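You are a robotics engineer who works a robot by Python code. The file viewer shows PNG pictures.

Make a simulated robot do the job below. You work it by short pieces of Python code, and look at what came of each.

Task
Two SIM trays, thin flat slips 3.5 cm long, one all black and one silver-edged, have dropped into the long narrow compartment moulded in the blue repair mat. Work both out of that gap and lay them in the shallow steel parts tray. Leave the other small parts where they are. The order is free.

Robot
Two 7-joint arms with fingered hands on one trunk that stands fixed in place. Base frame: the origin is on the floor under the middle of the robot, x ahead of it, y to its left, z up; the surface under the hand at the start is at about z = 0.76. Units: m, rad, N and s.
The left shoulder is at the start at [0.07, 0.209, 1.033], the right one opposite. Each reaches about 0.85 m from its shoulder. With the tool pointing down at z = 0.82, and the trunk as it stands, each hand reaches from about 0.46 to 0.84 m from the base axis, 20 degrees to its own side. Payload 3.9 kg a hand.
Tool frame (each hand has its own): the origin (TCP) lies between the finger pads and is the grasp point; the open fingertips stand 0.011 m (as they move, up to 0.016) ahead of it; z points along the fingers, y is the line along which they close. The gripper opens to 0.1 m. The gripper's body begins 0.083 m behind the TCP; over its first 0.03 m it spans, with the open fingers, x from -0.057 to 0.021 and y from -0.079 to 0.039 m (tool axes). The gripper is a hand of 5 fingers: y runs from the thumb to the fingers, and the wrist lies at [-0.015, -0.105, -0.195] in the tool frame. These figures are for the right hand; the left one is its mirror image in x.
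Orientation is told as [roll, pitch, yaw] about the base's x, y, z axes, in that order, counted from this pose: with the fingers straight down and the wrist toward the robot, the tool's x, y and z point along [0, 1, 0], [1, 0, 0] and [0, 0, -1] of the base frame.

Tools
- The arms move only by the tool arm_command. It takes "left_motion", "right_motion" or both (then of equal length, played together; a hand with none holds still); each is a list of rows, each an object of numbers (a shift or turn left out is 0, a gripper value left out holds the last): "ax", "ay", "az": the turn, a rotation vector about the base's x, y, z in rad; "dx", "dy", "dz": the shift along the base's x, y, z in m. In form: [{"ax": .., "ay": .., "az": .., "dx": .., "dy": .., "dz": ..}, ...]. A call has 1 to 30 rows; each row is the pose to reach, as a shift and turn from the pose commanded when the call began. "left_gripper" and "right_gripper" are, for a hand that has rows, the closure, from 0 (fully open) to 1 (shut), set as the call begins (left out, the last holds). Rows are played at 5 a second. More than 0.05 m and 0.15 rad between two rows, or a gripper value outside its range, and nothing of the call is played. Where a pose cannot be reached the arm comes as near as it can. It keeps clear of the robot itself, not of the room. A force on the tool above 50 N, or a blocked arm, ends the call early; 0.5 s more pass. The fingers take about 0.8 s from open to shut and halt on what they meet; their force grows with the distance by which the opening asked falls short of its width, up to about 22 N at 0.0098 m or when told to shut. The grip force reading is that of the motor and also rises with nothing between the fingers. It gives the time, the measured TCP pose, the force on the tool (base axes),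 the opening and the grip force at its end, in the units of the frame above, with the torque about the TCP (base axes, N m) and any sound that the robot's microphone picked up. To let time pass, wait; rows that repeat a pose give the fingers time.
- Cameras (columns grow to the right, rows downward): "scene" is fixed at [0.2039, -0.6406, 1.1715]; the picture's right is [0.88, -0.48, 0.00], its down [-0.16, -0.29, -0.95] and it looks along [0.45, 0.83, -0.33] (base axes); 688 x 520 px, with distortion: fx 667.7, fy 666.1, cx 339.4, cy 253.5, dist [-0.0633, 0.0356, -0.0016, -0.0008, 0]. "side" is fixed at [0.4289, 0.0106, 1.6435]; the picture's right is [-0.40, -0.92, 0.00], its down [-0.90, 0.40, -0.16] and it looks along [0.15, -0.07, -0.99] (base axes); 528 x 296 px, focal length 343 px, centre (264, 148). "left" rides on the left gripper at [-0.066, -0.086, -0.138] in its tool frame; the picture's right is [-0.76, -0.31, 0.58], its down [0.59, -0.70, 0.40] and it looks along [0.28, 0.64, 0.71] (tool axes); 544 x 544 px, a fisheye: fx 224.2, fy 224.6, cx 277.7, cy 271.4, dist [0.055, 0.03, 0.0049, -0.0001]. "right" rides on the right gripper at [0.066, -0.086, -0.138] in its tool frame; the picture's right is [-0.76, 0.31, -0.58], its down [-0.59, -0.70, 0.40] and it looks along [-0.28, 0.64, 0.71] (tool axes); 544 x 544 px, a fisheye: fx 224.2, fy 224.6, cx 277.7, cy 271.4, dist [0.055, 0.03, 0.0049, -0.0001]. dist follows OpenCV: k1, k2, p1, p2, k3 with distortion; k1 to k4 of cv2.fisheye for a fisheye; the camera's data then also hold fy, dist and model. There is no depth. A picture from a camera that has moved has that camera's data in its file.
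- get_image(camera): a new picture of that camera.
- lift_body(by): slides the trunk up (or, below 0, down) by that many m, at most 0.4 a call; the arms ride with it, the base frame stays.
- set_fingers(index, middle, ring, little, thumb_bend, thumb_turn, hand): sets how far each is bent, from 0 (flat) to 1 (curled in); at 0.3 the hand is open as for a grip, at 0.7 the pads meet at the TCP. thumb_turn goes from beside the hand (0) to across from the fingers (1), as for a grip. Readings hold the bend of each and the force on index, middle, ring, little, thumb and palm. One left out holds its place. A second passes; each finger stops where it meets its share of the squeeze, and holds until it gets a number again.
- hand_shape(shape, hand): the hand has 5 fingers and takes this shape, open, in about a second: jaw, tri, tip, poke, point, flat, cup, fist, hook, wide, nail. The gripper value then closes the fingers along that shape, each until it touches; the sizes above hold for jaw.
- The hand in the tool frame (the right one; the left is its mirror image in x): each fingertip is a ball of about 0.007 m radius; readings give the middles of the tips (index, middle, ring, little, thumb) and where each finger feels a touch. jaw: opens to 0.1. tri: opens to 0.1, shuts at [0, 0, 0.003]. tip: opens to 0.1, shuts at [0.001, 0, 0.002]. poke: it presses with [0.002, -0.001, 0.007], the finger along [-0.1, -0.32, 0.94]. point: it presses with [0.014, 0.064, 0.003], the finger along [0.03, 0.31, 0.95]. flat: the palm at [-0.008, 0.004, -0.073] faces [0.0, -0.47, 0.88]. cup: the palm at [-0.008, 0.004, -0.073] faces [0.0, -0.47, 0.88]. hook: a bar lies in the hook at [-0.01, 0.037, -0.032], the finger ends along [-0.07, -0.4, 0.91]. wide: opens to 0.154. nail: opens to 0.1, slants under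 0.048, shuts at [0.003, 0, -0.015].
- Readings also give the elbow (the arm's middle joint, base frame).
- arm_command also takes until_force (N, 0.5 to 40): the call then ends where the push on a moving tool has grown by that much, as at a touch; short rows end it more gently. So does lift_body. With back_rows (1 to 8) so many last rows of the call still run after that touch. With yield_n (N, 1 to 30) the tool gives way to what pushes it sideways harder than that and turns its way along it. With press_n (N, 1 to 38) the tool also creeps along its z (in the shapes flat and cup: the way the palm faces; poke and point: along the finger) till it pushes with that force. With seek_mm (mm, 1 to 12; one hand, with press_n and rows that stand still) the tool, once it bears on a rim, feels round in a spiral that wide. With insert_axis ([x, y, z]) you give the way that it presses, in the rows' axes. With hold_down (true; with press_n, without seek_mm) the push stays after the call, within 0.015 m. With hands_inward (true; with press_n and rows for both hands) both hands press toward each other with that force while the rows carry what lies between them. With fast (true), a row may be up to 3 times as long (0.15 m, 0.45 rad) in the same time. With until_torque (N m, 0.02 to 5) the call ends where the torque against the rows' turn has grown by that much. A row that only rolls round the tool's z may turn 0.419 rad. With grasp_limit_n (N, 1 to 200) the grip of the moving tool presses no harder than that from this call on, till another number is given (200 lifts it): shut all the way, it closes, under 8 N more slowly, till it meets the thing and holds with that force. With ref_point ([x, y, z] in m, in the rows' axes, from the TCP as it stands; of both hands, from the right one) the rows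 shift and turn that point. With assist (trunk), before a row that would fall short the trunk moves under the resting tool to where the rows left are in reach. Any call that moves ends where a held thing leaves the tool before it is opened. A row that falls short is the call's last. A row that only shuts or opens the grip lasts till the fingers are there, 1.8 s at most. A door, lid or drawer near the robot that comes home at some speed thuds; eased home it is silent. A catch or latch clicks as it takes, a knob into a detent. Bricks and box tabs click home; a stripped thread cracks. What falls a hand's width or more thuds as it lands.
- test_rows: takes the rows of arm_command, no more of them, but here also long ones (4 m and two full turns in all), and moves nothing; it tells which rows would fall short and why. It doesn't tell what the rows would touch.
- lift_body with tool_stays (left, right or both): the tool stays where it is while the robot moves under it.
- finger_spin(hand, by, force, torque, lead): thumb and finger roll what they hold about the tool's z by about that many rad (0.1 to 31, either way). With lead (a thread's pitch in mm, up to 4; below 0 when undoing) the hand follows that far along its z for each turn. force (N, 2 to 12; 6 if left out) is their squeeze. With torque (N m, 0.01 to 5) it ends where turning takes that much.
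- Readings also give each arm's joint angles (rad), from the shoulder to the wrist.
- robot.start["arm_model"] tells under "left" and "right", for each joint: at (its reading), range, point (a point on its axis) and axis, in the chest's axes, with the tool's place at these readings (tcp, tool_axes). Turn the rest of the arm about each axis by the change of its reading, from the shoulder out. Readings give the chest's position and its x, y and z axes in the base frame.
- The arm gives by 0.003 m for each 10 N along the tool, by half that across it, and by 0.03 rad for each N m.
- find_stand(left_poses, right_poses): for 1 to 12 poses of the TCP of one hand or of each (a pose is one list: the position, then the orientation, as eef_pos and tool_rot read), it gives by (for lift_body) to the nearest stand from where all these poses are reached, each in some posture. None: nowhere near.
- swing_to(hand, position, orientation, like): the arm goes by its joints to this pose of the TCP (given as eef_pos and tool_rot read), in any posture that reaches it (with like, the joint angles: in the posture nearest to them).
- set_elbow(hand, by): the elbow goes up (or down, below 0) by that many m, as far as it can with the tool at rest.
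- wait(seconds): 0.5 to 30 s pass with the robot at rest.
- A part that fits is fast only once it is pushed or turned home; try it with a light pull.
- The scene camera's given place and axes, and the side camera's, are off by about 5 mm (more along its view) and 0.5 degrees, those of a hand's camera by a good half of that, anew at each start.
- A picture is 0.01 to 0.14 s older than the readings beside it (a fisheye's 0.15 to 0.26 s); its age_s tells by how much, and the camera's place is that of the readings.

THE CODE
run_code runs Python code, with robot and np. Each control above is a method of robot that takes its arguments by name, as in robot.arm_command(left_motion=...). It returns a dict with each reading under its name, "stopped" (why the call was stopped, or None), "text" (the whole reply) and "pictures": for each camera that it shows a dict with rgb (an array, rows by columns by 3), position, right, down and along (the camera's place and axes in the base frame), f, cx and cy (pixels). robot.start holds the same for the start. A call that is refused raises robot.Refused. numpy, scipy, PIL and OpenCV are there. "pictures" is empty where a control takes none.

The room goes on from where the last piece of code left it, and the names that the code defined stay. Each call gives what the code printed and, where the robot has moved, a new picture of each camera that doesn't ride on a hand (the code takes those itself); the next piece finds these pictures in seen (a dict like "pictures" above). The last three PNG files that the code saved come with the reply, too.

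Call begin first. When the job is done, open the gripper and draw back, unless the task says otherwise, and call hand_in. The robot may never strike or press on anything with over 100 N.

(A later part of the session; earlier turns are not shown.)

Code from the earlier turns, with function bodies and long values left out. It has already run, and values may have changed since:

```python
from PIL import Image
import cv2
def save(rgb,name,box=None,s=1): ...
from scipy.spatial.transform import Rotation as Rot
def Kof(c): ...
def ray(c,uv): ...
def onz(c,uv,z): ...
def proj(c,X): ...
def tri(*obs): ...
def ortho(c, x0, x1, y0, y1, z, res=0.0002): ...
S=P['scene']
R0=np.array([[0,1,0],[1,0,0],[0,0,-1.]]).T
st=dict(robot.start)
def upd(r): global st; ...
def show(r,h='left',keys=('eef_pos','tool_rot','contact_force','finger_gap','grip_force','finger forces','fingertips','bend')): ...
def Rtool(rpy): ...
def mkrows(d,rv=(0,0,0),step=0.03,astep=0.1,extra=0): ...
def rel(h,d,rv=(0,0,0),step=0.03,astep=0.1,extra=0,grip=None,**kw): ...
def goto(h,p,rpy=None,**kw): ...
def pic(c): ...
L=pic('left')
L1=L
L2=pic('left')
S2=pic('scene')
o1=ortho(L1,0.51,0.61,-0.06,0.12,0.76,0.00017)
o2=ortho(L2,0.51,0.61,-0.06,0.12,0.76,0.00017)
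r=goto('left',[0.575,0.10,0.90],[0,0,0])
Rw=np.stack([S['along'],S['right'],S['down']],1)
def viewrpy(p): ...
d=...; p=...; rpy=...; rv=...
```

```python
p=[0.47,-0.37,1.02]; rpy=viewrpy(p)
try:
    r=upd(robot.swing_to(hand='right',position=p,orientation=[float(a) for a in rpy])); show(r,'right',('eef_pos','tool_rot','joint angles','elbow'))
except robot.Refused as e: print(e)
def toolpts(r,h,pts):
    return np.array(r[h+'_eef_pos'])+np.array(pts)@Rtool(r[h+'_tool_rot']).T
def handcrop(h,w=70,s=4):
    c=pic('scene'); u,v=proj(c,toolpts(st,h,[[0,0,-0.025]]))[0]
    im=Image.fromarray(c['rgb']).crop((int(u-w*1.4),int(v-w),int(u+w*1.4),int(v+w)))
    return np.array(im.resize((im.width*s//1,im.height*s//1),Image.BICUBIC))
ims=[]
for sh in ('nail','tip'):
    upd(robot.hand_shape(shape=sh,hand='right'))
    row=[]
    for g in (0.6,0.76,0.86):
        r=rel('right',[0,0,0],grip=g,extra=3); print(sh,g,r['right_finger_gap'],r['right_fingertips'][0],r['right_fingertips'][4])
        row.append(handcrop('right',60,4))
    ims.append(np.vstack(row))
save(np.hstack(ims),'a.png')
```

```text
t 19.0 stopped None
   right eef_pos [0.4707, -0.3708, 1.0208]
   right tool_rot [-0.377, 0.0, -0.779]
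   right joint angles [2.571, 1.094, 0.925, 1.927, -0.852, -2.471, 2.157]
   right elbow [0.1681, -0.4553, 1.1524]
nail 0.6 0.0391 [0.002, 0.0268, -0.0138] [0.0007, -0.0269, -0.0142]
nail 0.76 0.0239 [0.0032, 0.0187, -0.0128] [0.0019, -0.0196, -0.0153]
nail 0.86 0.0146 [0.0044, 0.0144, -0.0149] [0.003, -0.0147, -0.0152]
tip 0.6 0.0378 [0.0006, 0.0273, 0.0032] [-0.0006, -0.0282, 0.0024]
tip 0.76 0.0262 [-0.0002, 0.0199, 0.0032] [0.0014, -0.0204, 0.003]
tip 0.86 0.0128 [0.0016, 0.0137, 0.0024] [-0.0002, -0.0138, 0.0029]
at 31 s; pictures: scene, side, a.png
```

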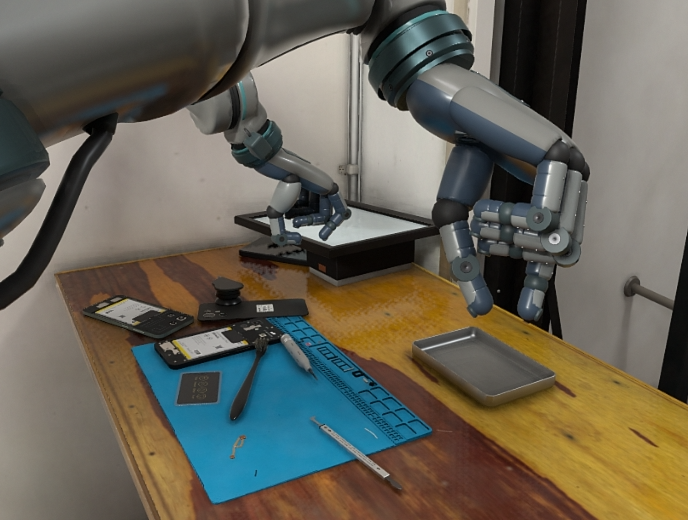

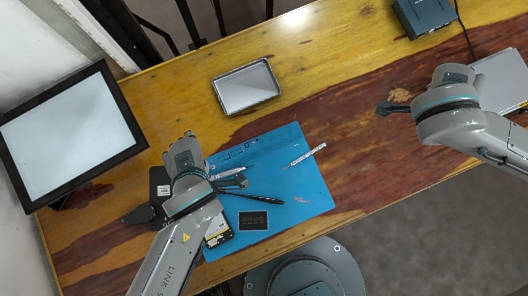

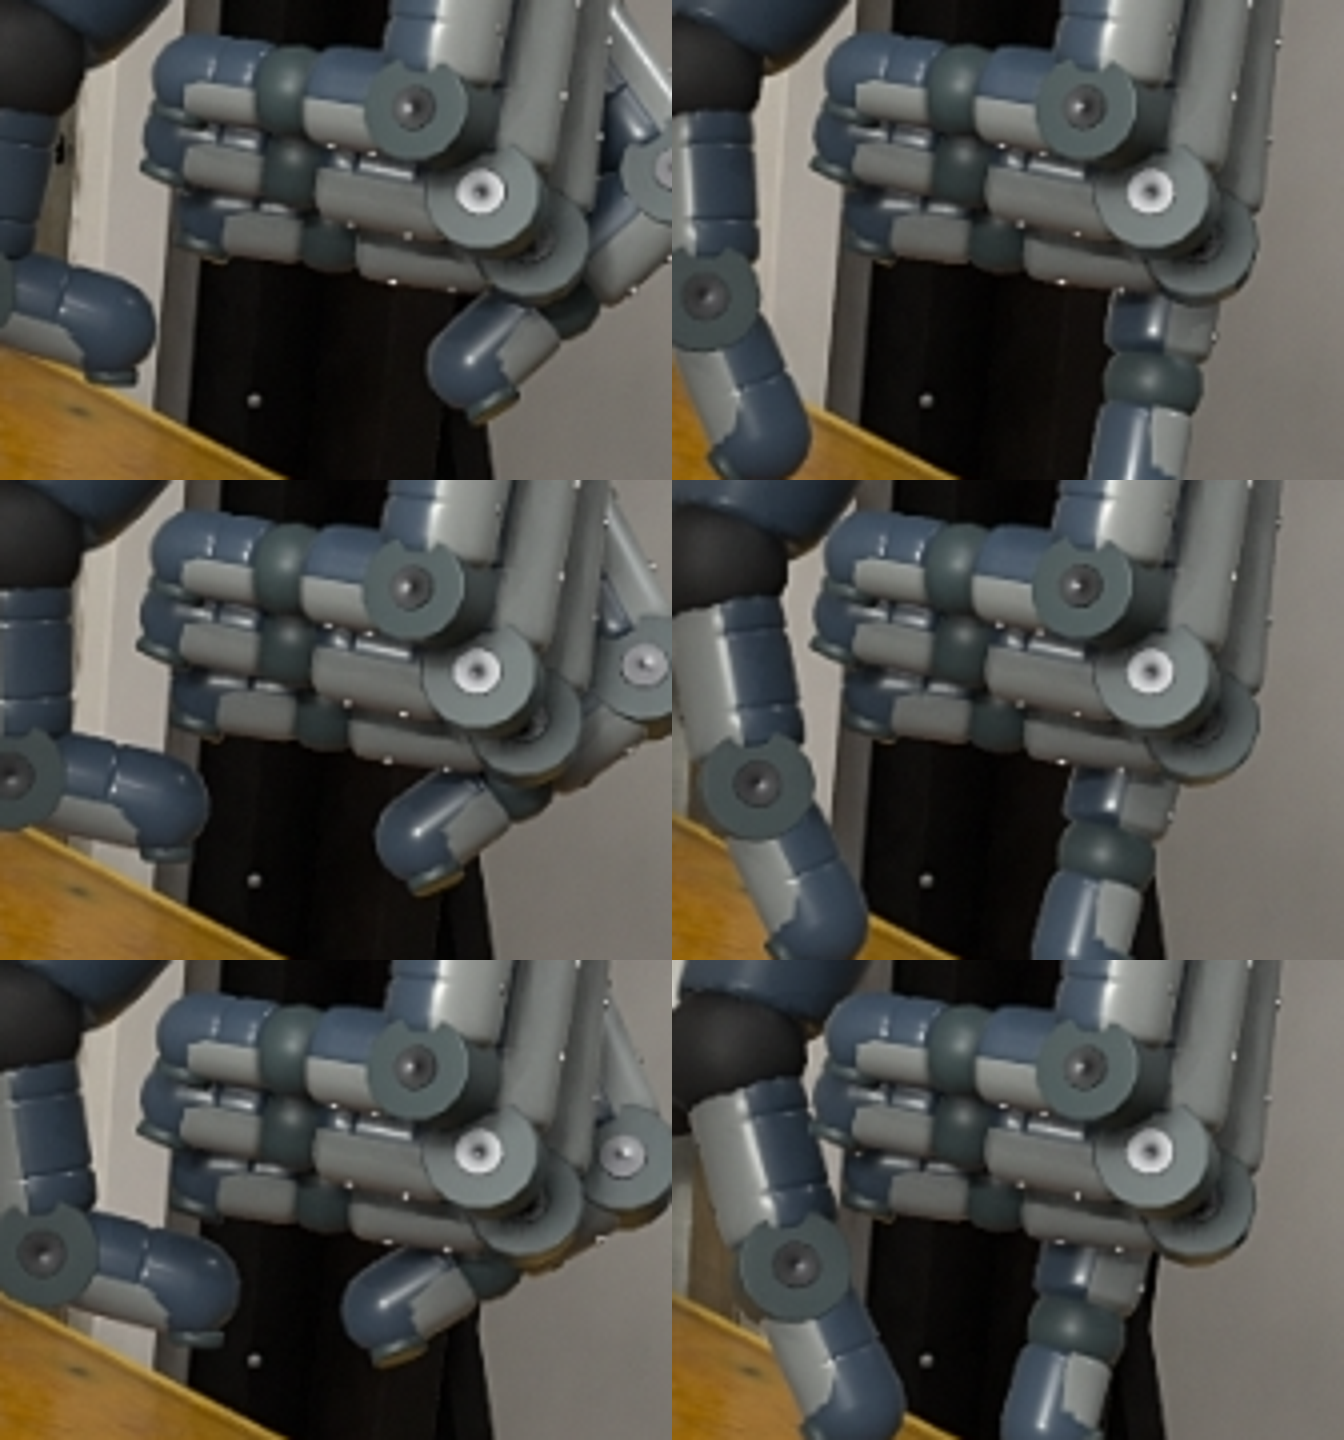

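```python
def planeview(c,o,ex,ey,w,h,res):
    us=np.arange(-w/2,w/2,res);vs=np.arange(-h/2,h/2,res)
    U,V=np.meshgrid(us,vs)
    X=o+U.reshape(-1,1)*ex+V.reshape(-1,1)*ey
    uv=proj(c,X).reshape(U.shape+(2,)).astype(np.float32)
    return cv2.remap(np.asarray(c['rgb']).astype(np.uint8),uv[...,0],uv[...,1],cv2.INTER_CUBIC)
def handside(h,res=0.0001,w=0.1,hh=0.036,gain=1.8):
    c=pic('scene');Rm=Rtool(st[h+'_tool_rot']);o=toolpts(st,h,[0.003,0,-0.015])
    im=planeview(c,o,Rm[:,1],Rm[:,2],w,hh,res); im=np.clip(im*gain,0,255).astype(np.uint8)
    for k in (0,4):
        t=st[h+'_fingertips'][k]; cv2.circle(im,(int((t[1]+w/2)/res),int((t[2]+0.015+hh/2)/res)),int(0.007/res),(255,0,0),1)
    for i in range(0,im.shape[1],50): im[:,i]=im[:,i]*0.75+np.array([0,60,0])
    for i in range(30,im.shape[0],50): im[i]=im[i]*0.75+np.array([0,60,0])
    return im
upd(robot.hand_shape(shape='nail',hand='right'))
row=[]
for g in (0.8,0.86,0.92,0.97):
    r=rel('right',[0,0,0],grip=g,extra=3,grasp_limit_n=5); print(g,r['right_finger_gap'],r['right_fingertips'][0],r['right_fingertips'][4],r['right_bend'])
    row.append(handside('right'))
save(np.vstack(row),'a.png')
```

```text
0.8 0.0207 [0.0027, 0.0164, -0.0138] [0.0036, -0.0178, -0.0152] [0.73, 0.91, 0.94, 0.96, 0.48, 1.0]
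0.86 0.0141 [0.0046, 0.0147, -0.0158] [0.0025, -0.0153, -0.015] [0.74, 0.91, 0.94, 0.96, 0.48, 1.0]
0.92 0.0071 [0.0047, 0.0128, -0.0149] [0.0018, -0.0118, -0.0145] [0.75, 0.91, 0.93, 0.96, 0.48, 1.0]
0.97 0.0029 [0.0039, 0.0087, -0.0155] [0.002, -0.009, -0.0145] [0.77, 0.91, 0.94, 0.96, 0.48, 1.0]
at 39 s; pictures: scene, side, a.png
```

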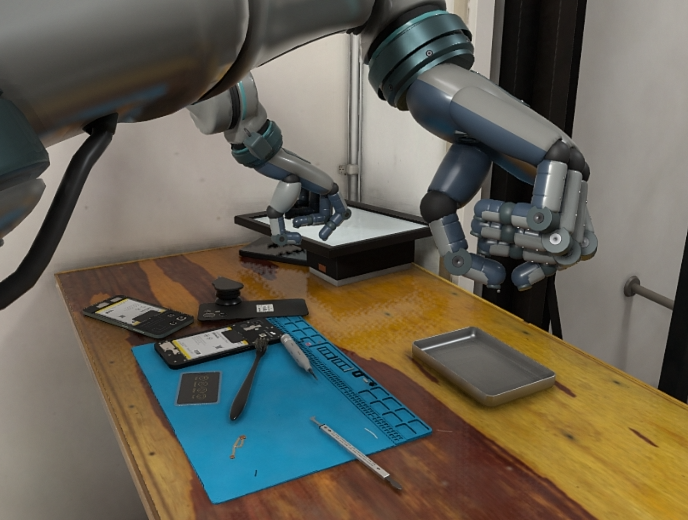

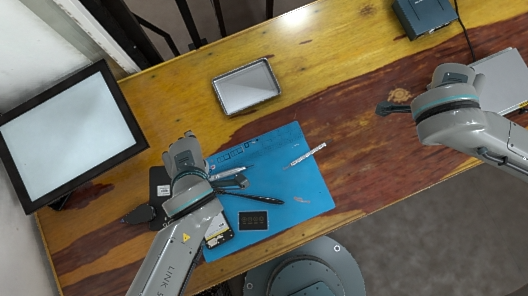

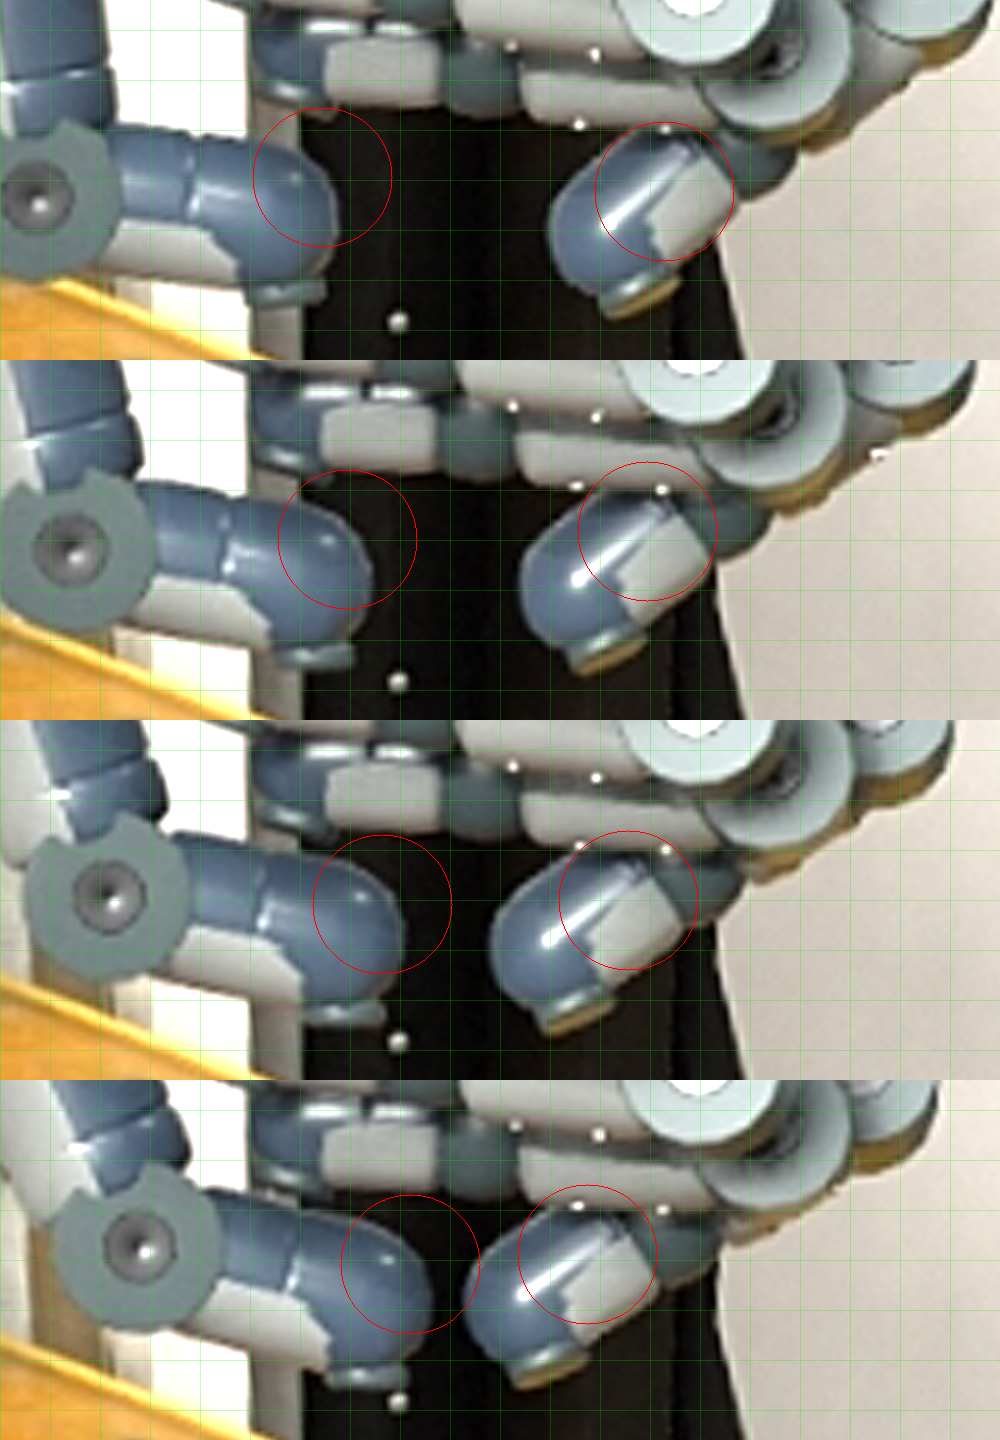

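```python
views=[]
def snap(h='left'):
    upd(robot.wait(seconds=0.5)); c=pic(h); c['tcp']=np.array(st[h+'_eef_pos']); c['rpy']=np.array(st[h+'_tool_rot']); c['tips']=np.array(st[h+'_fingertips']); return c
poses=[([0.58,0.09,0.83],[0,0,0]),([0.60,0.08,0.82],[0,0,-0.6]),([0.62,0.05,0.82],[0,0,-1.1]),([0.62,0.06,0.87],[0,0.25,-0.5]),([0.54,0.09,0.82],[0,0,0.0]),([0.55,0.07,0.82],[0,0,0.5]),([0.62,0.10,0.82],[0,0.0,0.0])]
for p,o in poses:
    d=p-np.array(st['left_eef_pos']); rv=(Rot.from_euler('xyz',o)*Rot.from_euler('xyz',st['left_tool_rot']).inv()).as_rotvec()
    t=robot.test_rows(left_motion=mkrows(d,rv))['text'].split('\n')[0]
    if 'fall short' in t and 'would fall short' in t: print('skip',p,o,t); continue
    r=goto('left',p,o); print(r['stopped'],r['left_eef_pos'],r['left_tool_rot'],r['left_joint angles'])
    views.append(snap())
os_=[ortho(v,0.51,0.61,-0.06,0.12,0.76,0.0003) for v in views]
if len(os_)%2: os_.append(os_[0]*0)
save(np.vstack([np.hstack(os_[i:i+2]) for i in range(0,len(os_),2)]),'a.png')
```

```text
None [0.5795, 0.09, 0.8296] [-0.001, 0.001, 0.0] [2.473, 0.229, 0.45, 1.881, -1.473, -0.572, 1.674]
None [0.6009, 0.08, 0.8209] [0.011, -0.007, -0.602] [2.21, 0.552, 0.691, 1.716, -1.19, -0.501, 0.517]
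None [0.6199, 0.0497, 0.8203] [0.001, -0.003, -1.101] [1.838, 0.586, 1.121, 1.388, -0.721, -0.864, -0.342]
None [0.621, 0.0617, 0.8687] [-0.001, 0.255, -0.5] [2.142, 0.358, 0.845, 1.349, -0.723, -1.037, 0.511]
None [0.538, 0.0898, 0.8204] [0.0, -0.004, 0.003] [2.616, 0.059, 0.34, 2.047, -1.632, -0.393, 1.923]
None [0.5506, 0.0681, 0.8197] [-0.004, 0.005, 0.494] [2.567, -0.155, 0.412, 1.869, -1.044, -0.724, 2.112]
None [0.6212, 0.1021, 0.8214] [0.006, -0.006, 0.004] [2.403, 0.155, 0.382, 1.717, -1.335, -0.476, 1.487]
at 53 s; pictures: scene, side, a.png
```

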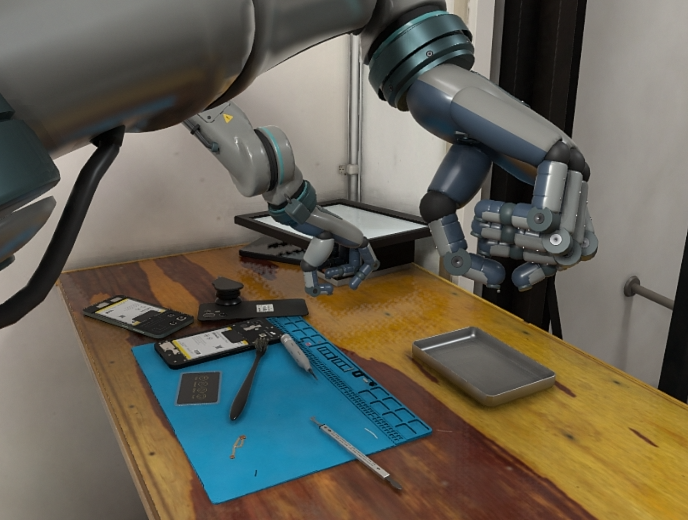

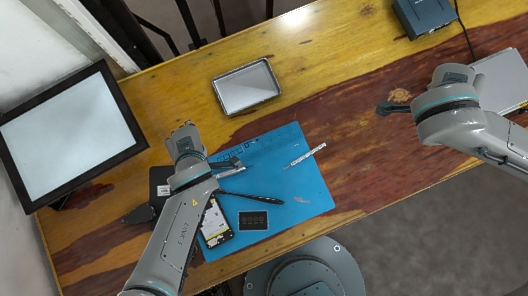

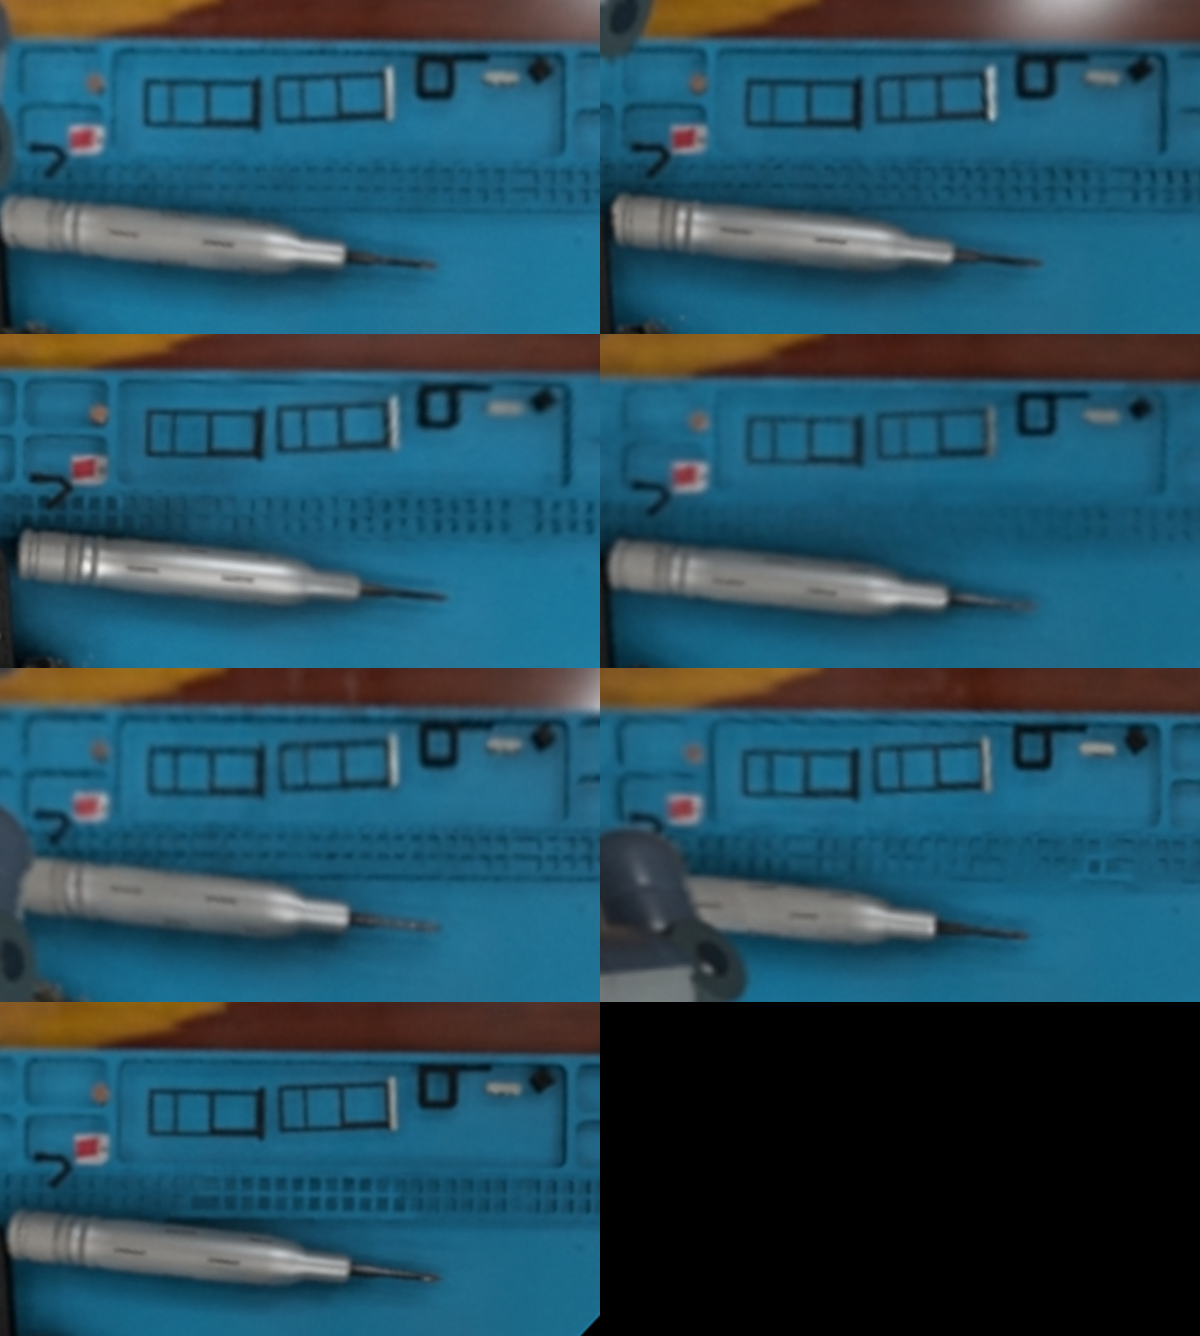

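```python
from scipy.optimize import least_squares
allv=views+[L1,L2]
res=0.0002; X0,X1,Y0,Y1=0.34,0.66,-0.17,0.14
O=[cv2.cvtColor(ortho(v,X0,X1,Y0,Y1,0.76,res),cv2.COLOR_RGB2GRAY).astype(np.float32) for v in allv]
def w2p(x,y): return np.array([(Y1-y)/res,(X1-x)/res])
def p2w(u,v): return np.array([X1-v*res,Y1-u*res,0.76])
feats={'blackL':(0.577,0.072),'blackR':(0.577,0.047),'silverL':(0.579,0.033),'silverM':(0.579,0.016),'ring':(0.586,-0.011),'cube':(0.587,-0.041),'pink':(0.567,0.093),'copper':(0.583,0.090),'tip':(0.527,-0.008),'white':(0.531,-0.124),'flex':(0.41,-0.068),'card':(0.405,0.05),'card2':(0.40,0.035),'wood':(0.618,0.02),'spud':(0.49,-0.073)}
ref=6;obs=[]
for k,(x,y) in feats.items():
    u,v=w2p(x,y).astype(int);w=40
    T=O[ref][v-w:v+w+1,u-w:u+w+1]
    for i,o in enumerate(O):
        m=cv2.matchTemplate(o[v-w-25:v+w+26,u-w-25:u+w+26],T,cv2.TM_CCOEFF_NORMED)
        _,mx,_,loc=cv2.minMaxLoc(m)
        uv=proj(allv[i],p2w(u+loc[0]-25,v+loc[1]-25))[0]
        if mx>0.8 and np.hypot(uv[0]-277,uv[1]-271)<270 and 0<loc[0]<50 and 0<loc[1]<50: obs.append((k,i,uv))
names=[k for k in feats if sum(o[0]==k for o in obs)>=4]; obs=[o for o in obs if o[0] in names]
print({k:sum(o[0]==k for o in obs) for k in names})
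def fixcam(c,q,e=None):
    M=np.stack([c['right'],c['down'],c['along']],1)
    pos=c['position']+M@q[:3]; M=M@Rot.from_rotvec(q[3:6]).as_matrix()
    if e is not None: pos=pos+e[:3]; M=Rot.from_rotvec(e[3:]).as_matrix()@M
    d=dict(c); d.update(position=pos,right=M[:,0],down=M[:,1],along=M[:,2]); return d
nv=len(allv)
def resid(p):
    q=p[:6];E=p[6:6+6*nv].reshape(-1,6);Xs=p[6+6*nv:].reshape(-1,3)
    cs=[fixcam(c,q,E[i]) for i,c in enumerate(allv)]
    r=[(proj(cs[i],Xs[names.index(k)])[0]-uv)/0.25 for k,i,uv in obs]
    return np.r_[np.concatenate(r),q[:3]/0.003,q[3:]/0.005,(E[:,:3]/0.0004).ravel(),(E[:,3:]/0.002).ravel()]
p0=np.r_[np.zeros(6+6*nv),np.array([[*feats[k],0.76] for k in names]).ravel()]
sol=least_squares(resid,p0,loss='soft_l1',x_scale=0.001)
qL=sol.x[:6];print('q',qL);print(sol.x[6:6+6*nv].reshape(-1,6))
for k,X in zip(names,sol.x[6+6*nv:].reshape(-1,3)): print(k,feats[k],X)
print(np.std(sol.fun[:2*len(obs)])*0.25)
EV=sol.x[6:6+6*nv].reshape(-1,6)
cov=np.linalg.inv(sol.jac.T@sol.jac);print(np.sqrt(np.diag(cov))[:6],np.sqrt(np.diag(cov))[6+6*nv:6+6*nv+3])
```

```text
{'blackL': 8, 'blackR': 9, 'silverL': 9, 'silverM': 9, 'ring': 9, 'cube': 9, 'pink': 8, 'tip': 8, 'wood': 9}
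q [-0.0004 -0.0028  0.0014 -0.0045  0.0038  0.001 ]
[[-0.0002 -0.0002 -0.0004 -0.0007  0.0016 -0.0004]
 [-0.0001  0.      0.0005 -0.0003 -0.0005 -0.0015]
 [-0.0002 -0.0001 -0.0001 -0.0004  0.0008 -0.001 ]
 [ 0.0001  0.0002 -0.0001  0.0015 -0.0006  0.0019]
 [ 0.0001  0.0003 -0.      0.0022 -0.0003  0.0006]
 [-0.0003 -0.0003  0.     -0.002   0.0012 -0.0009]
 [ 0.0003  0.0002  0.0004  0.0008 -0.0017  0.0016]
 [-0.0002 -0.0001 -0.0001 -0.0007  0.0015  0.002 ]
 [ 0.0006  0.     -0.0001 -0.0002 -0.0015 -0.0028]]
blackL (0.577, 0.072) [0.5788 0.0709 0.7633]
blackR (0.577, 0.047) [0.5787 0.0462 0.7637]
silverL (0.579, 0.033) [0.5807 0.0324 0.7638]
silverM (0.579, 0.016) [0.5807 0.0157 0.7637]
ring (0.586, -0.011) [ 0.5875 -0.0108  0.7645]
cube (0.587, -0.041) [ 0.5884 -0.0402  0.7647]
pink (0.567, 0.093) [0.5687 0.0913 0.7643]
tip (0.527, -0.008) [ 0.5303 -0.0078  0.7673]
wood (0.618, 0.02) [0.6203 0.0195 0.7607]
0.4093314060976458
[0.0016 0.0016 0.002  0.005  0.0043 0.0045] [0.0006 0.0007 0.0025]
at 53 s; pictures: none, as the robot has not moved
```

```python
r=goto('left',[0.50,-0.035,0.82],[0,0,0])
r=rel('left',[0,0,0],grip=0.90,extra=3,grasp_limit_n=5)
r=goto('left',[0.50,-0.035,0.775],[0,0,0],step=0.015); show(r)
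def line(r,h='left'):
    t=np.array(r[h+'_fingertips']); W=toolpts(r,h,t[[0,4]])
    print('tcp',np.array(r[h+'_eef_pos']),'F',r[h+'_contact_force'],'ff',[r[h+'_finger forces'][i] for i in(0,1,4)],'gap',r[h+'_finger_gap'],'gf',r[h+'_grip_force'],'idx',W[0],'th',W[1],r['stopped'] or '')
def handview(c,box=(235,255,335,385),s=7,marks=True):
    im=Image.fromarray(c['rgb']).crop(box); im=np.array(im.resize((im.width*s,im.height*s),Image.BICUBIC)); im=np.clip(im*1.4,0,255).astype(np.uint8)
    if marks:
        cc=fixcam(c,qL); W=c['tcp']+c['tips'][[0,4]]@Rtool(c['rpy']).T
        for w in W:
            u=(proj(cc,w)[0]-box[:2]+0.5)*s; cv2.circle(im,tuple(int(a) for a in u),4,(255,0,0),-1)
    return im
for i in range(25):
    r=rel('left',[0,0,-0.002 if st['left_eef_pos'][2]>0.764 else -0.0007],extra=2); line(r)
    if max(r['left_finger forces'])>0.5 or r['left_contact_force'][2]>1.8: break
c=snap(); save(handview(c),'a.png'); print(st['text'])
```

```text
t 57.6 stopped None
   left eef_pos [0.502, -0.0339, 0.7769]
   left tool_rot [0.0, 0.003, 0.0]
   left contact_force [-0.1, 0.3, -0.6]
   left finger_gap 0.0095
   left grip_force 0.1
   left finger forces [0.0, 0.0, 0.1, 0.0, 0.1, 0.0]
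   left fingertips [[-0.0041, 0.0127, -0.0145], [0.0079, -0.0117, -0.0327], [0.0235, -0.0165, -0.0406], [0.0326, -0.0154, -0.049], [-0.0025, -0.0128, -0.0154]]
   left bend [0.75, 0.91, 0.94, 0.96, 0.48, 1.0]
tcp [ 0.5006 -0.0341  0.7754] F [-1.5, -0.4, -0.2] ff [0.0, 0.0, 0.0] gap 0.0095 gf 0.1 idx [ 0.5133 -0.0382  0.7899] th [ 0.4878 -0.0366  0.7908] 
tcp [ 0.5008 -0.0344  0.7728] F [0.5, -0.7, -0.4] ff [0.0, 0.0, 0.0] gap 0.0095 gf 0.0 idx [ 0.5135 -0.0385  0.7873] th [ 0.488  -0.0369  0.7882] 
tcp [ 0.5001 -0.0345  0.7709] F [0.5, -0.2, -0.9] ff [0.0, 0.1, 0.1] gap 0.0095 gf 0.0 idx [ 0.5128 -0.0386  0.7854] th [ 0.4873 -0.037   0.7863] 
tcp [ 0.4998 -0.0345  0.7698] F [0.7, -0.4, -0.4] ff [0.1, 0.1, 0.0] gap 0.0095 gf 0.1 idx [ 0.5125 -0.0386  0.7843] th [ 0.487  -0.037   0.7852] 
tcp [ 0.4999 -0.0351  0.7672] F [0.6, 0.3, -0.1] ff [0.1, 0.0, 0.0] gap 0.0095 gf 0.1 idx [ 0.5126 -0.0392  0.7817] th [ 0.4871 -0.0376  0.7826] 
tcp [ 0.4998 -0.0343  0.7658] F [0.0, 0.1, -0.3] ff [0.0, 0.0, 0.0] gap 0.0095 gf 0.0 idx [ 0.5125 -0.0384  0.7803] th [ 0.487  -0.0368  0.7812] 
tcp [ 0.4998 -0.0342  0.7635] F [-0.4, 0.6, 0.2] ff [0.0, 0.0, 0.1] gap 0.0095 gf 0.1 idx [ 0.5125 -0.0383  0.778 ] th [ 0.487  -0.0367  0.7789] 
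tcp [ 0.5021 -0.0345  0.7622] F [0.1, -0.6, -0.2] ff [0.1, 0.1, 0.1] gap 0.0095 gf 0.1 idx [ 0.5148 -0.0386  0.7767] th [ 0.4893 -0.037   0.7776] 
tcp [ 0.5011 -0.0333  0.7614] F [0.2, 0.2, 0.3] ff [0.0, 0.1, 0.0] gap 0.0095 gf 0.0 idx [ 0.5138 -0.0374  0.7759] th [ 0.4883 -0.0358  0.7768] 
tcp [ 0.5012 -0.034   0.7611] F [0.8, 0.1, -0.5] ff [0.0, 0.1, 0.0] gap 0.0095 gf 0.0 idx [ 0.5139 -0.0381  0.7756] th [ 0.4884 -0.0365  0.7765] 
tcp [ 0.5017 -0.0335  0.7601] F [0.4, 0.4, 0.2] ff [0.1, 0.1, 0.0] gap 0.0095 gf 0.1 idx [ 0.5144 -0.0376  0.7746] th [ 0.4889 -0.036   0.7755] 
tcp [ 0.5017 -0.0335  0.7602] F [0.1, -0.3, -0.8] ff [0.0, 0.0, 0.1] gap 0.0095 gf 0.0 idx [ 0.5144 -0.0376  0.7747] th [ 0.4889 -0.036   0.7756] 
tcp [ 0.5011 -0.0335  0.759 ] F [-0.1, 0.0, 0.1] ff [0.0, 0.0, 0.0] gap 0.0095 gf 0.0 idx [ 0.5138 -0.0376  0.7735] th [ 0.4883 -0.036   0.7744] 
tcp [ 0.5005 -0.034   0.7583] F [-0.5, 0.6, -0.2] ff [0.0, 0.1, 0.1] gap 0.0095 gf 0.0 idx [ 0.5132 -0.0381  0.7728] th [ 0.4877 -0.0365  0.7737] 
tcp [ 0.5012 -0.0339  0.7565] F [0.2, -0.1, 0.6] ff [0.0, 0.0, 0.0] gap 0.0095 gf 0.1 idx [ 0.5139 -0.038   0.771 ] th [ 0.4884 -0.0364  0.7719] 
tcp [ 0.5012 -0.0339  0.7566] F [0.6, 0.2, -0.6] ff [0.0, 0.0, 0.0] gap 0.0095 gf 0.0 idx [ 0.5139 -0.038   0.7711] th [ 0.4884 -0.0364  0.772 ] 
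tcp [ 0.5017 -0.0342  0.7579] F [0.1, -0.1, 0.0] ff [0.1, 0.0, 0.0] gap 0.0095 gf 0.0 idx [ 0.5144 -0.0383  0.7724] th [ 0.4889 -0.0367  0.7733] 
tcp [ 0.5016 -0.0342  0.7574] F [0.9, -0.4, 0.8] ff [0.1, 0.0, 0.0] gap 0.0096 gf 0.0 idx [ 0.5143 -0.0383  0.7719] th [ 0.4888 -0.0367  0.7728] 
tcp [ 0.5016 -0.0335  0.7551] F [-0.3, -0.7, 2.2] ff [1.8, 0.0, 0.2] gap 0.0096 gf 0.1 idx [ 0.5139 -0.0375  0.7698] th [ 0.4888 -0.036   0.7705] 
time: 71.5
left_eef_pos: [0.5015, -0.0335, 0.7551]
left_tool_rot: [0.0, 0.001, 0.0]
left_contact_force: [0.8, 0.6, 1.7]
left_mean force: [0.54, -0.09, 1.84]
left_moment: [-0.04, 0.0, -0.02]
left_finger_gap: 0.0097
left_grip_force: 0.1
left_shape: nail
left_bend: [0.75, 0.91, 0.94, 0.96, 0.48, 1.0]
left_finger forces: [1.8, 0.0, 0.0, 0.1, 0.1, 0.0]
left_fingertips: [[-0.004, 0.0131, -0.0144], [0.0079, -0.0117, -0.0327], [0.0235, -0.0165, -0.0406], [0.0326, -0.0154, -0.049], [-0.0025, -0.0128, -0.0154]]
left_touch: [[-0.0076, 0.0107, -0.0068], -, -, -, -]
left_joint angles: [2.412, -0.197, 0.572, 1.932, -1.646, -0.623, 2.314]
left_elbow: [0.2738, 0.1358, 1.2249]
right_eef_pos: [0.4708, -0.3707, 1.0204]
right_tool_rot: [-0.379, 0.002, -0.777]
right_contact_force: [0.2, -0.1, -0.4]
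right_mean force: [0.06, 0.25, -0.1]
right_moment: [0.02, 0.02, -0.02]
right_finger_gap: 0.003
right_grip_force: 0.1
right_shape: nail
right_bend: [0.77, 0.91, 0.94, 0.96, 0.48, 1.0]
right_finger forces: [0.0, 0.1, 0.0, 0.0, 0.1, 0.0]
right_fingertips: [[0.0039, 0.0087, -0.0155], [-0.0088, -0.0123, -0.0325], [-0.0226, -0.0159, -0.0409], [-0.033, -0.0156, -0.049], [0.002, -0.009, -0.0145]]
right_joint angles: [2.541, 1.101, 0.96, 1.925, -0.843, -2.499, 2.171]
right_elbow: [0.1688, -0.4552, 1.1489]
trunk travel left (down, up): [-0.675, 0.165]
chest position: [0.0002, -0.0008, 1.0338]
chest axes: [[1.0, 0.0, 0.0001], [0.0, 1.0, 0.0], [-0.0001, 0.0, 1.0]]
at 72 s; pictures: scene, side, a.png
```

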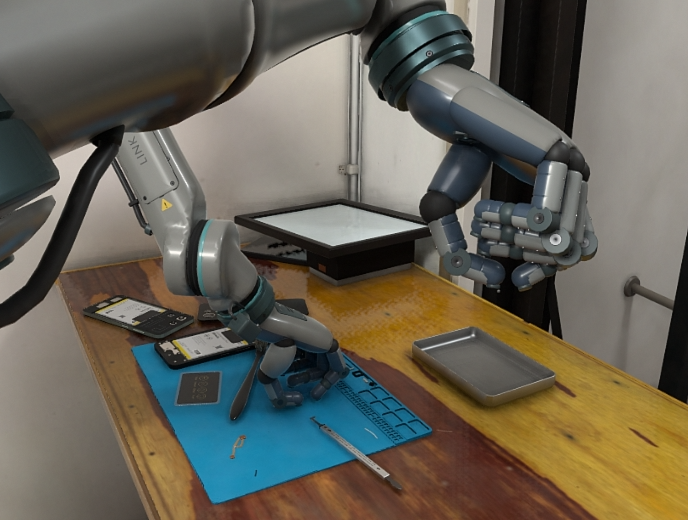

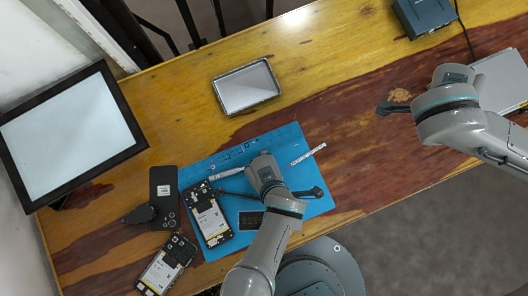

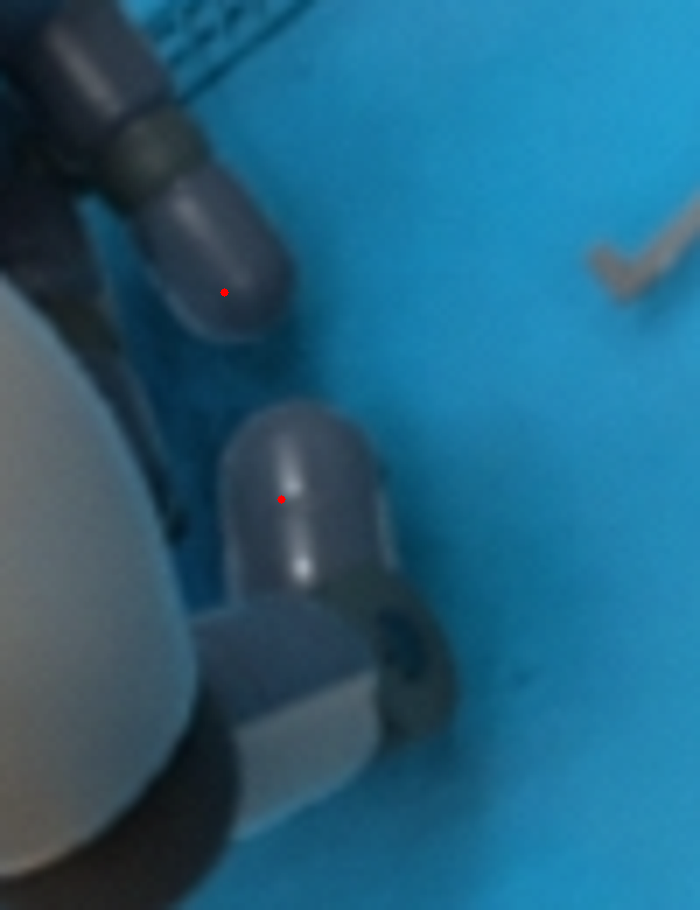

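```python
def line(r,h='left'):
    t=np.array(r[h+'_fingertips'])
    print('tcp',np.array(r[h+'_eef_pos']),'F',r.get(h+'_mean force',r[h+'_contact_force']),'ff',[r[h+'_finger forces'][i] for i in(0,1,4)],'gap',r[h+'_finger_gap'],'gf',r[h+'_grip_force'],'idx',t[0],'th',t[4],'touch',r.get(h+'_touch'),r['stopped'] or '')
for i in range(5):
    r=rel('left',[0,0,-0.0005],extra=2); line(r)
    if sum(r['left_finger forces'])>5: break
c=snap(); a=handview(c)
for g in (0.94,0.98):
    r=rel('left',[0,0,0],grip=g,extra=3); line(r)
c=snap(); b=handview(c)
r=rel('left',[0,0,0.004],extra=1); line(r)
r=rel('left',[0,0,0.03],step=0.015); line(r)
save(np.hstack([a,b]),'a.png')
```

```text
tcp [ 0.5016 -0.0337  0.7555] F [0.63, -0.06, 3.09] ff [2.6, 0.0, 0.0] gap 0.0094 gf 0.1 idx [-0.0039  0.0112 -0.015 ] th [-0.0025 -0.0128 -0.0154] touch [[-0.007, 0.0109, -0.0063], None, None, None, None] 
tcp [ 0.5018 -0.0337  0.7553] F [0.64, -0.15, 4.15] ff [3.8, 0.0, 0.0] gap 0.0092 gf 0.1 idx [-0.0039  0.0112 -0.015 ] th [-0.0025 -0.0128 -0.0154] touch [[-0.0068, 0.0102, -0.0069], None, None, None, None] 
tcp [ 0.5016 -0.0337  0.7551] F [-0.63, 0.54, 4.09] ff [3.9, 0.0, 0.3] gap 0.0099 gf 0.0 idx [-0.0039  0.0112 -0.015 ] th [-0.0025 -0.0128 -0.0154] touch [[-0.0072, 0.0108, -0.0068], None, None, None, None] 
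tcp [ 0.5018 -0.0338  0.7549] F [-0.4, 0.31, 5.88] ff [5.4, 0.1, 0.7] gap 0.0096 gf 0.0 idx [-0.0039  0.0112 -0.015 ] th [-0.0025 -0.0128 -0.0154] touch [[-0.0061, 0.0107, -0.0068], None, None, None, [-0.0024, -0.0129, -0.0074]] 
tcp [ 0.5014 -0.0341  0.7538] F [0.36, -0.18, 4.29] ff [3.7, 0.0, 1.9] gap 0.0045 gf 0.1 idx [-0.0043  0.0092 -0.0165] th [-0.0032 -0.0108 -0.0168] touch [[-0.0067, 0.0075, -0.008], None, None, None, [-0.0018, -0.0105, -0.0081]] 
tcp [ 0.5016 -0.034   0.7534] F [-0.62, -0.04, 3.5] ff [1.1, 0.1, 1.9] gap 0.0017 gf 0.0 idx [-0.0044  0.0074 -0.0165] th [-0.0022 -0.0081 -0.0165] touch [[-0.0075, 0.0056, -0.0076], None, None, None, [-0.0029, -0.0076, -0.0073]] stopped in row 4 (left hand): the held thing left the tool; the commanded pose is now the measured one
tcp [ 0.5011 -0.0348  0.7569] F [-0.1, -0.3, -0.8] ff [0.0, 0.0, 0.0] gap 0.0045 gf 0.1 idx [-0.0041  0.0087 -0.0146] th [-0.002  -0.0102 -0.0143] touch None 
tcp [ 0.5006 -0.0338  0.7864] F [0.5, -0.4, -0.7] ff [0.0, 0.0, 0.0] gap 0.004 gf 0.0 idx [-0.0041  0.0087 -0.0146] th [-0.0022 -0.0079 -0.0144] touch None
at 80 s; pictures: scene, side, a.png
```

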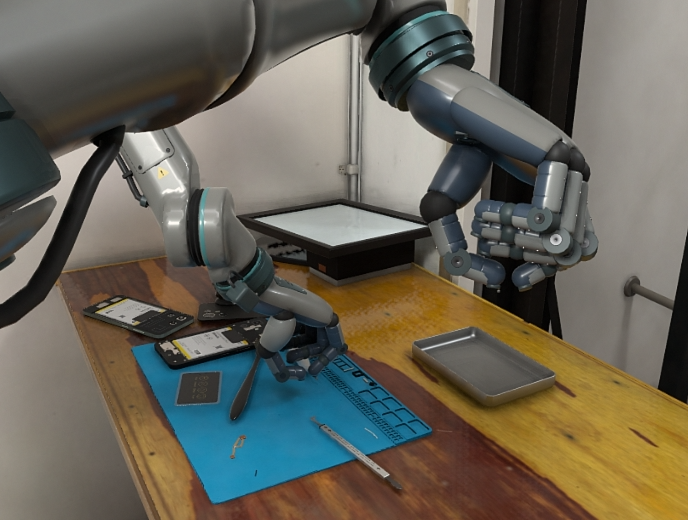

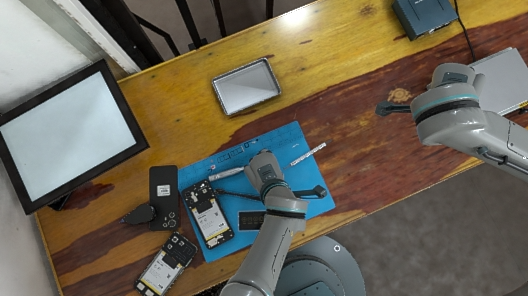

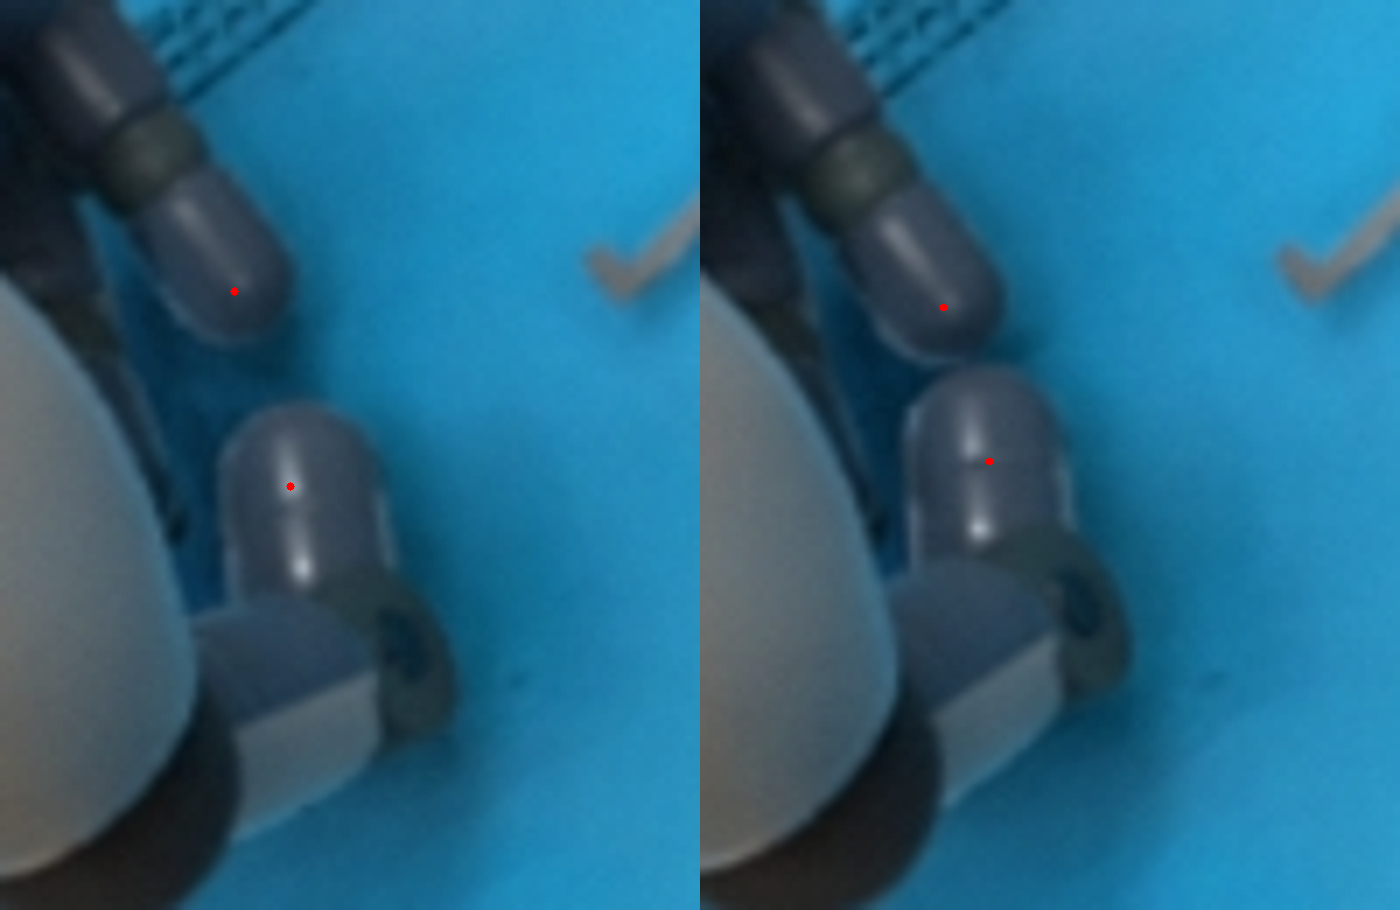

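```python
cs=[fixcam(c_,qL,EV[i]) for i,c_ in enumerate(allv)]
def grid(im,x1,y1,res,stepm=0.005):
    im=im.copy()
    for k in range(int(np.floor(x1/stepm)),-200,-1):
        v=int(round((x1-k*stepm)/res))
        if v>=im.shape[0]: break
        cv2.line(im,(0,v),(14,v),(255,255,0),1); 
        if k%2==0: cv2.putText(im,'%.3f'%(k*stepm),(16,v+4),0,0.4,(255,255,0),1)
        for j in range(int(np.floor(y1/stepm)),-200,-1):
            u=int(round((y1-j*stepm)/res))
            if u>=im.shape[1]: break
            cv2.circle(im,(u,v),1,(255,255,0),-1)
    for j in range(int(np.floor(y1/stepm)),-200,-1):
        u=int(round((y1-j*stepm)/res))
        if u>=im.shape[1]: break
        if j%2==0: cv2.putText(im,'%.2f'%(j*stepm),(u-14,12),0,0.4,(255,255,0),1)
    return im
stack=np.mean([ortho(cs[i],0.55,0.605,-0.055,0.10,0.7637,0.0001).astype(float) for i in (0,1,2,6)],0)
stack=stack+1.0*(stack-cv2.GaussianBlur(stack,(0,0),8))
stack=np.clip(stack*1.4,0,255).astype(np.uint8)
sd=np.mean([ortho(cs[i],0.515,0.55,-0.055,0.10,0.770,0.0001).astype(float) for i in (0,1,2,6)],0).astype(np.uint8)
save(np.vstack([grid(stack,0.605,0.10,0.0001),grid(sd,0.55,0.10,0.0001)]),'a.png')
cc=fixcam(c,qL);Rm=Rtool(c['rpy'])
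for uv,zt in (((235+(1080-700)/7,255+605/7),-0.0155),((235+(985-700)/7,255+435/7),-0.0155),((235+(940-700)/7,255+300/7),-0.0155)):
    W=onz(cc,uv,c['tcp'][2]-zt); print((W-c['tcp'])@Rm)
print(c['tips'])
```

```text
[-0.0064 -0.0287 -0.0155]
[-0.0034 -0.0073 -0.0155]
[-0.004   0.0099 -0.0155]
[[-0.004   0.0091 -0.0159]
 [ 0.0096 -0.0118 -0.0323]
 [ 0.0242 -0.0164 -0.0407]
 [ 0.0339 -0.0146 -0.0495]
 [-0.0024 -0.0095 -0.0153]]
at 80 s; pictures: a.png
```

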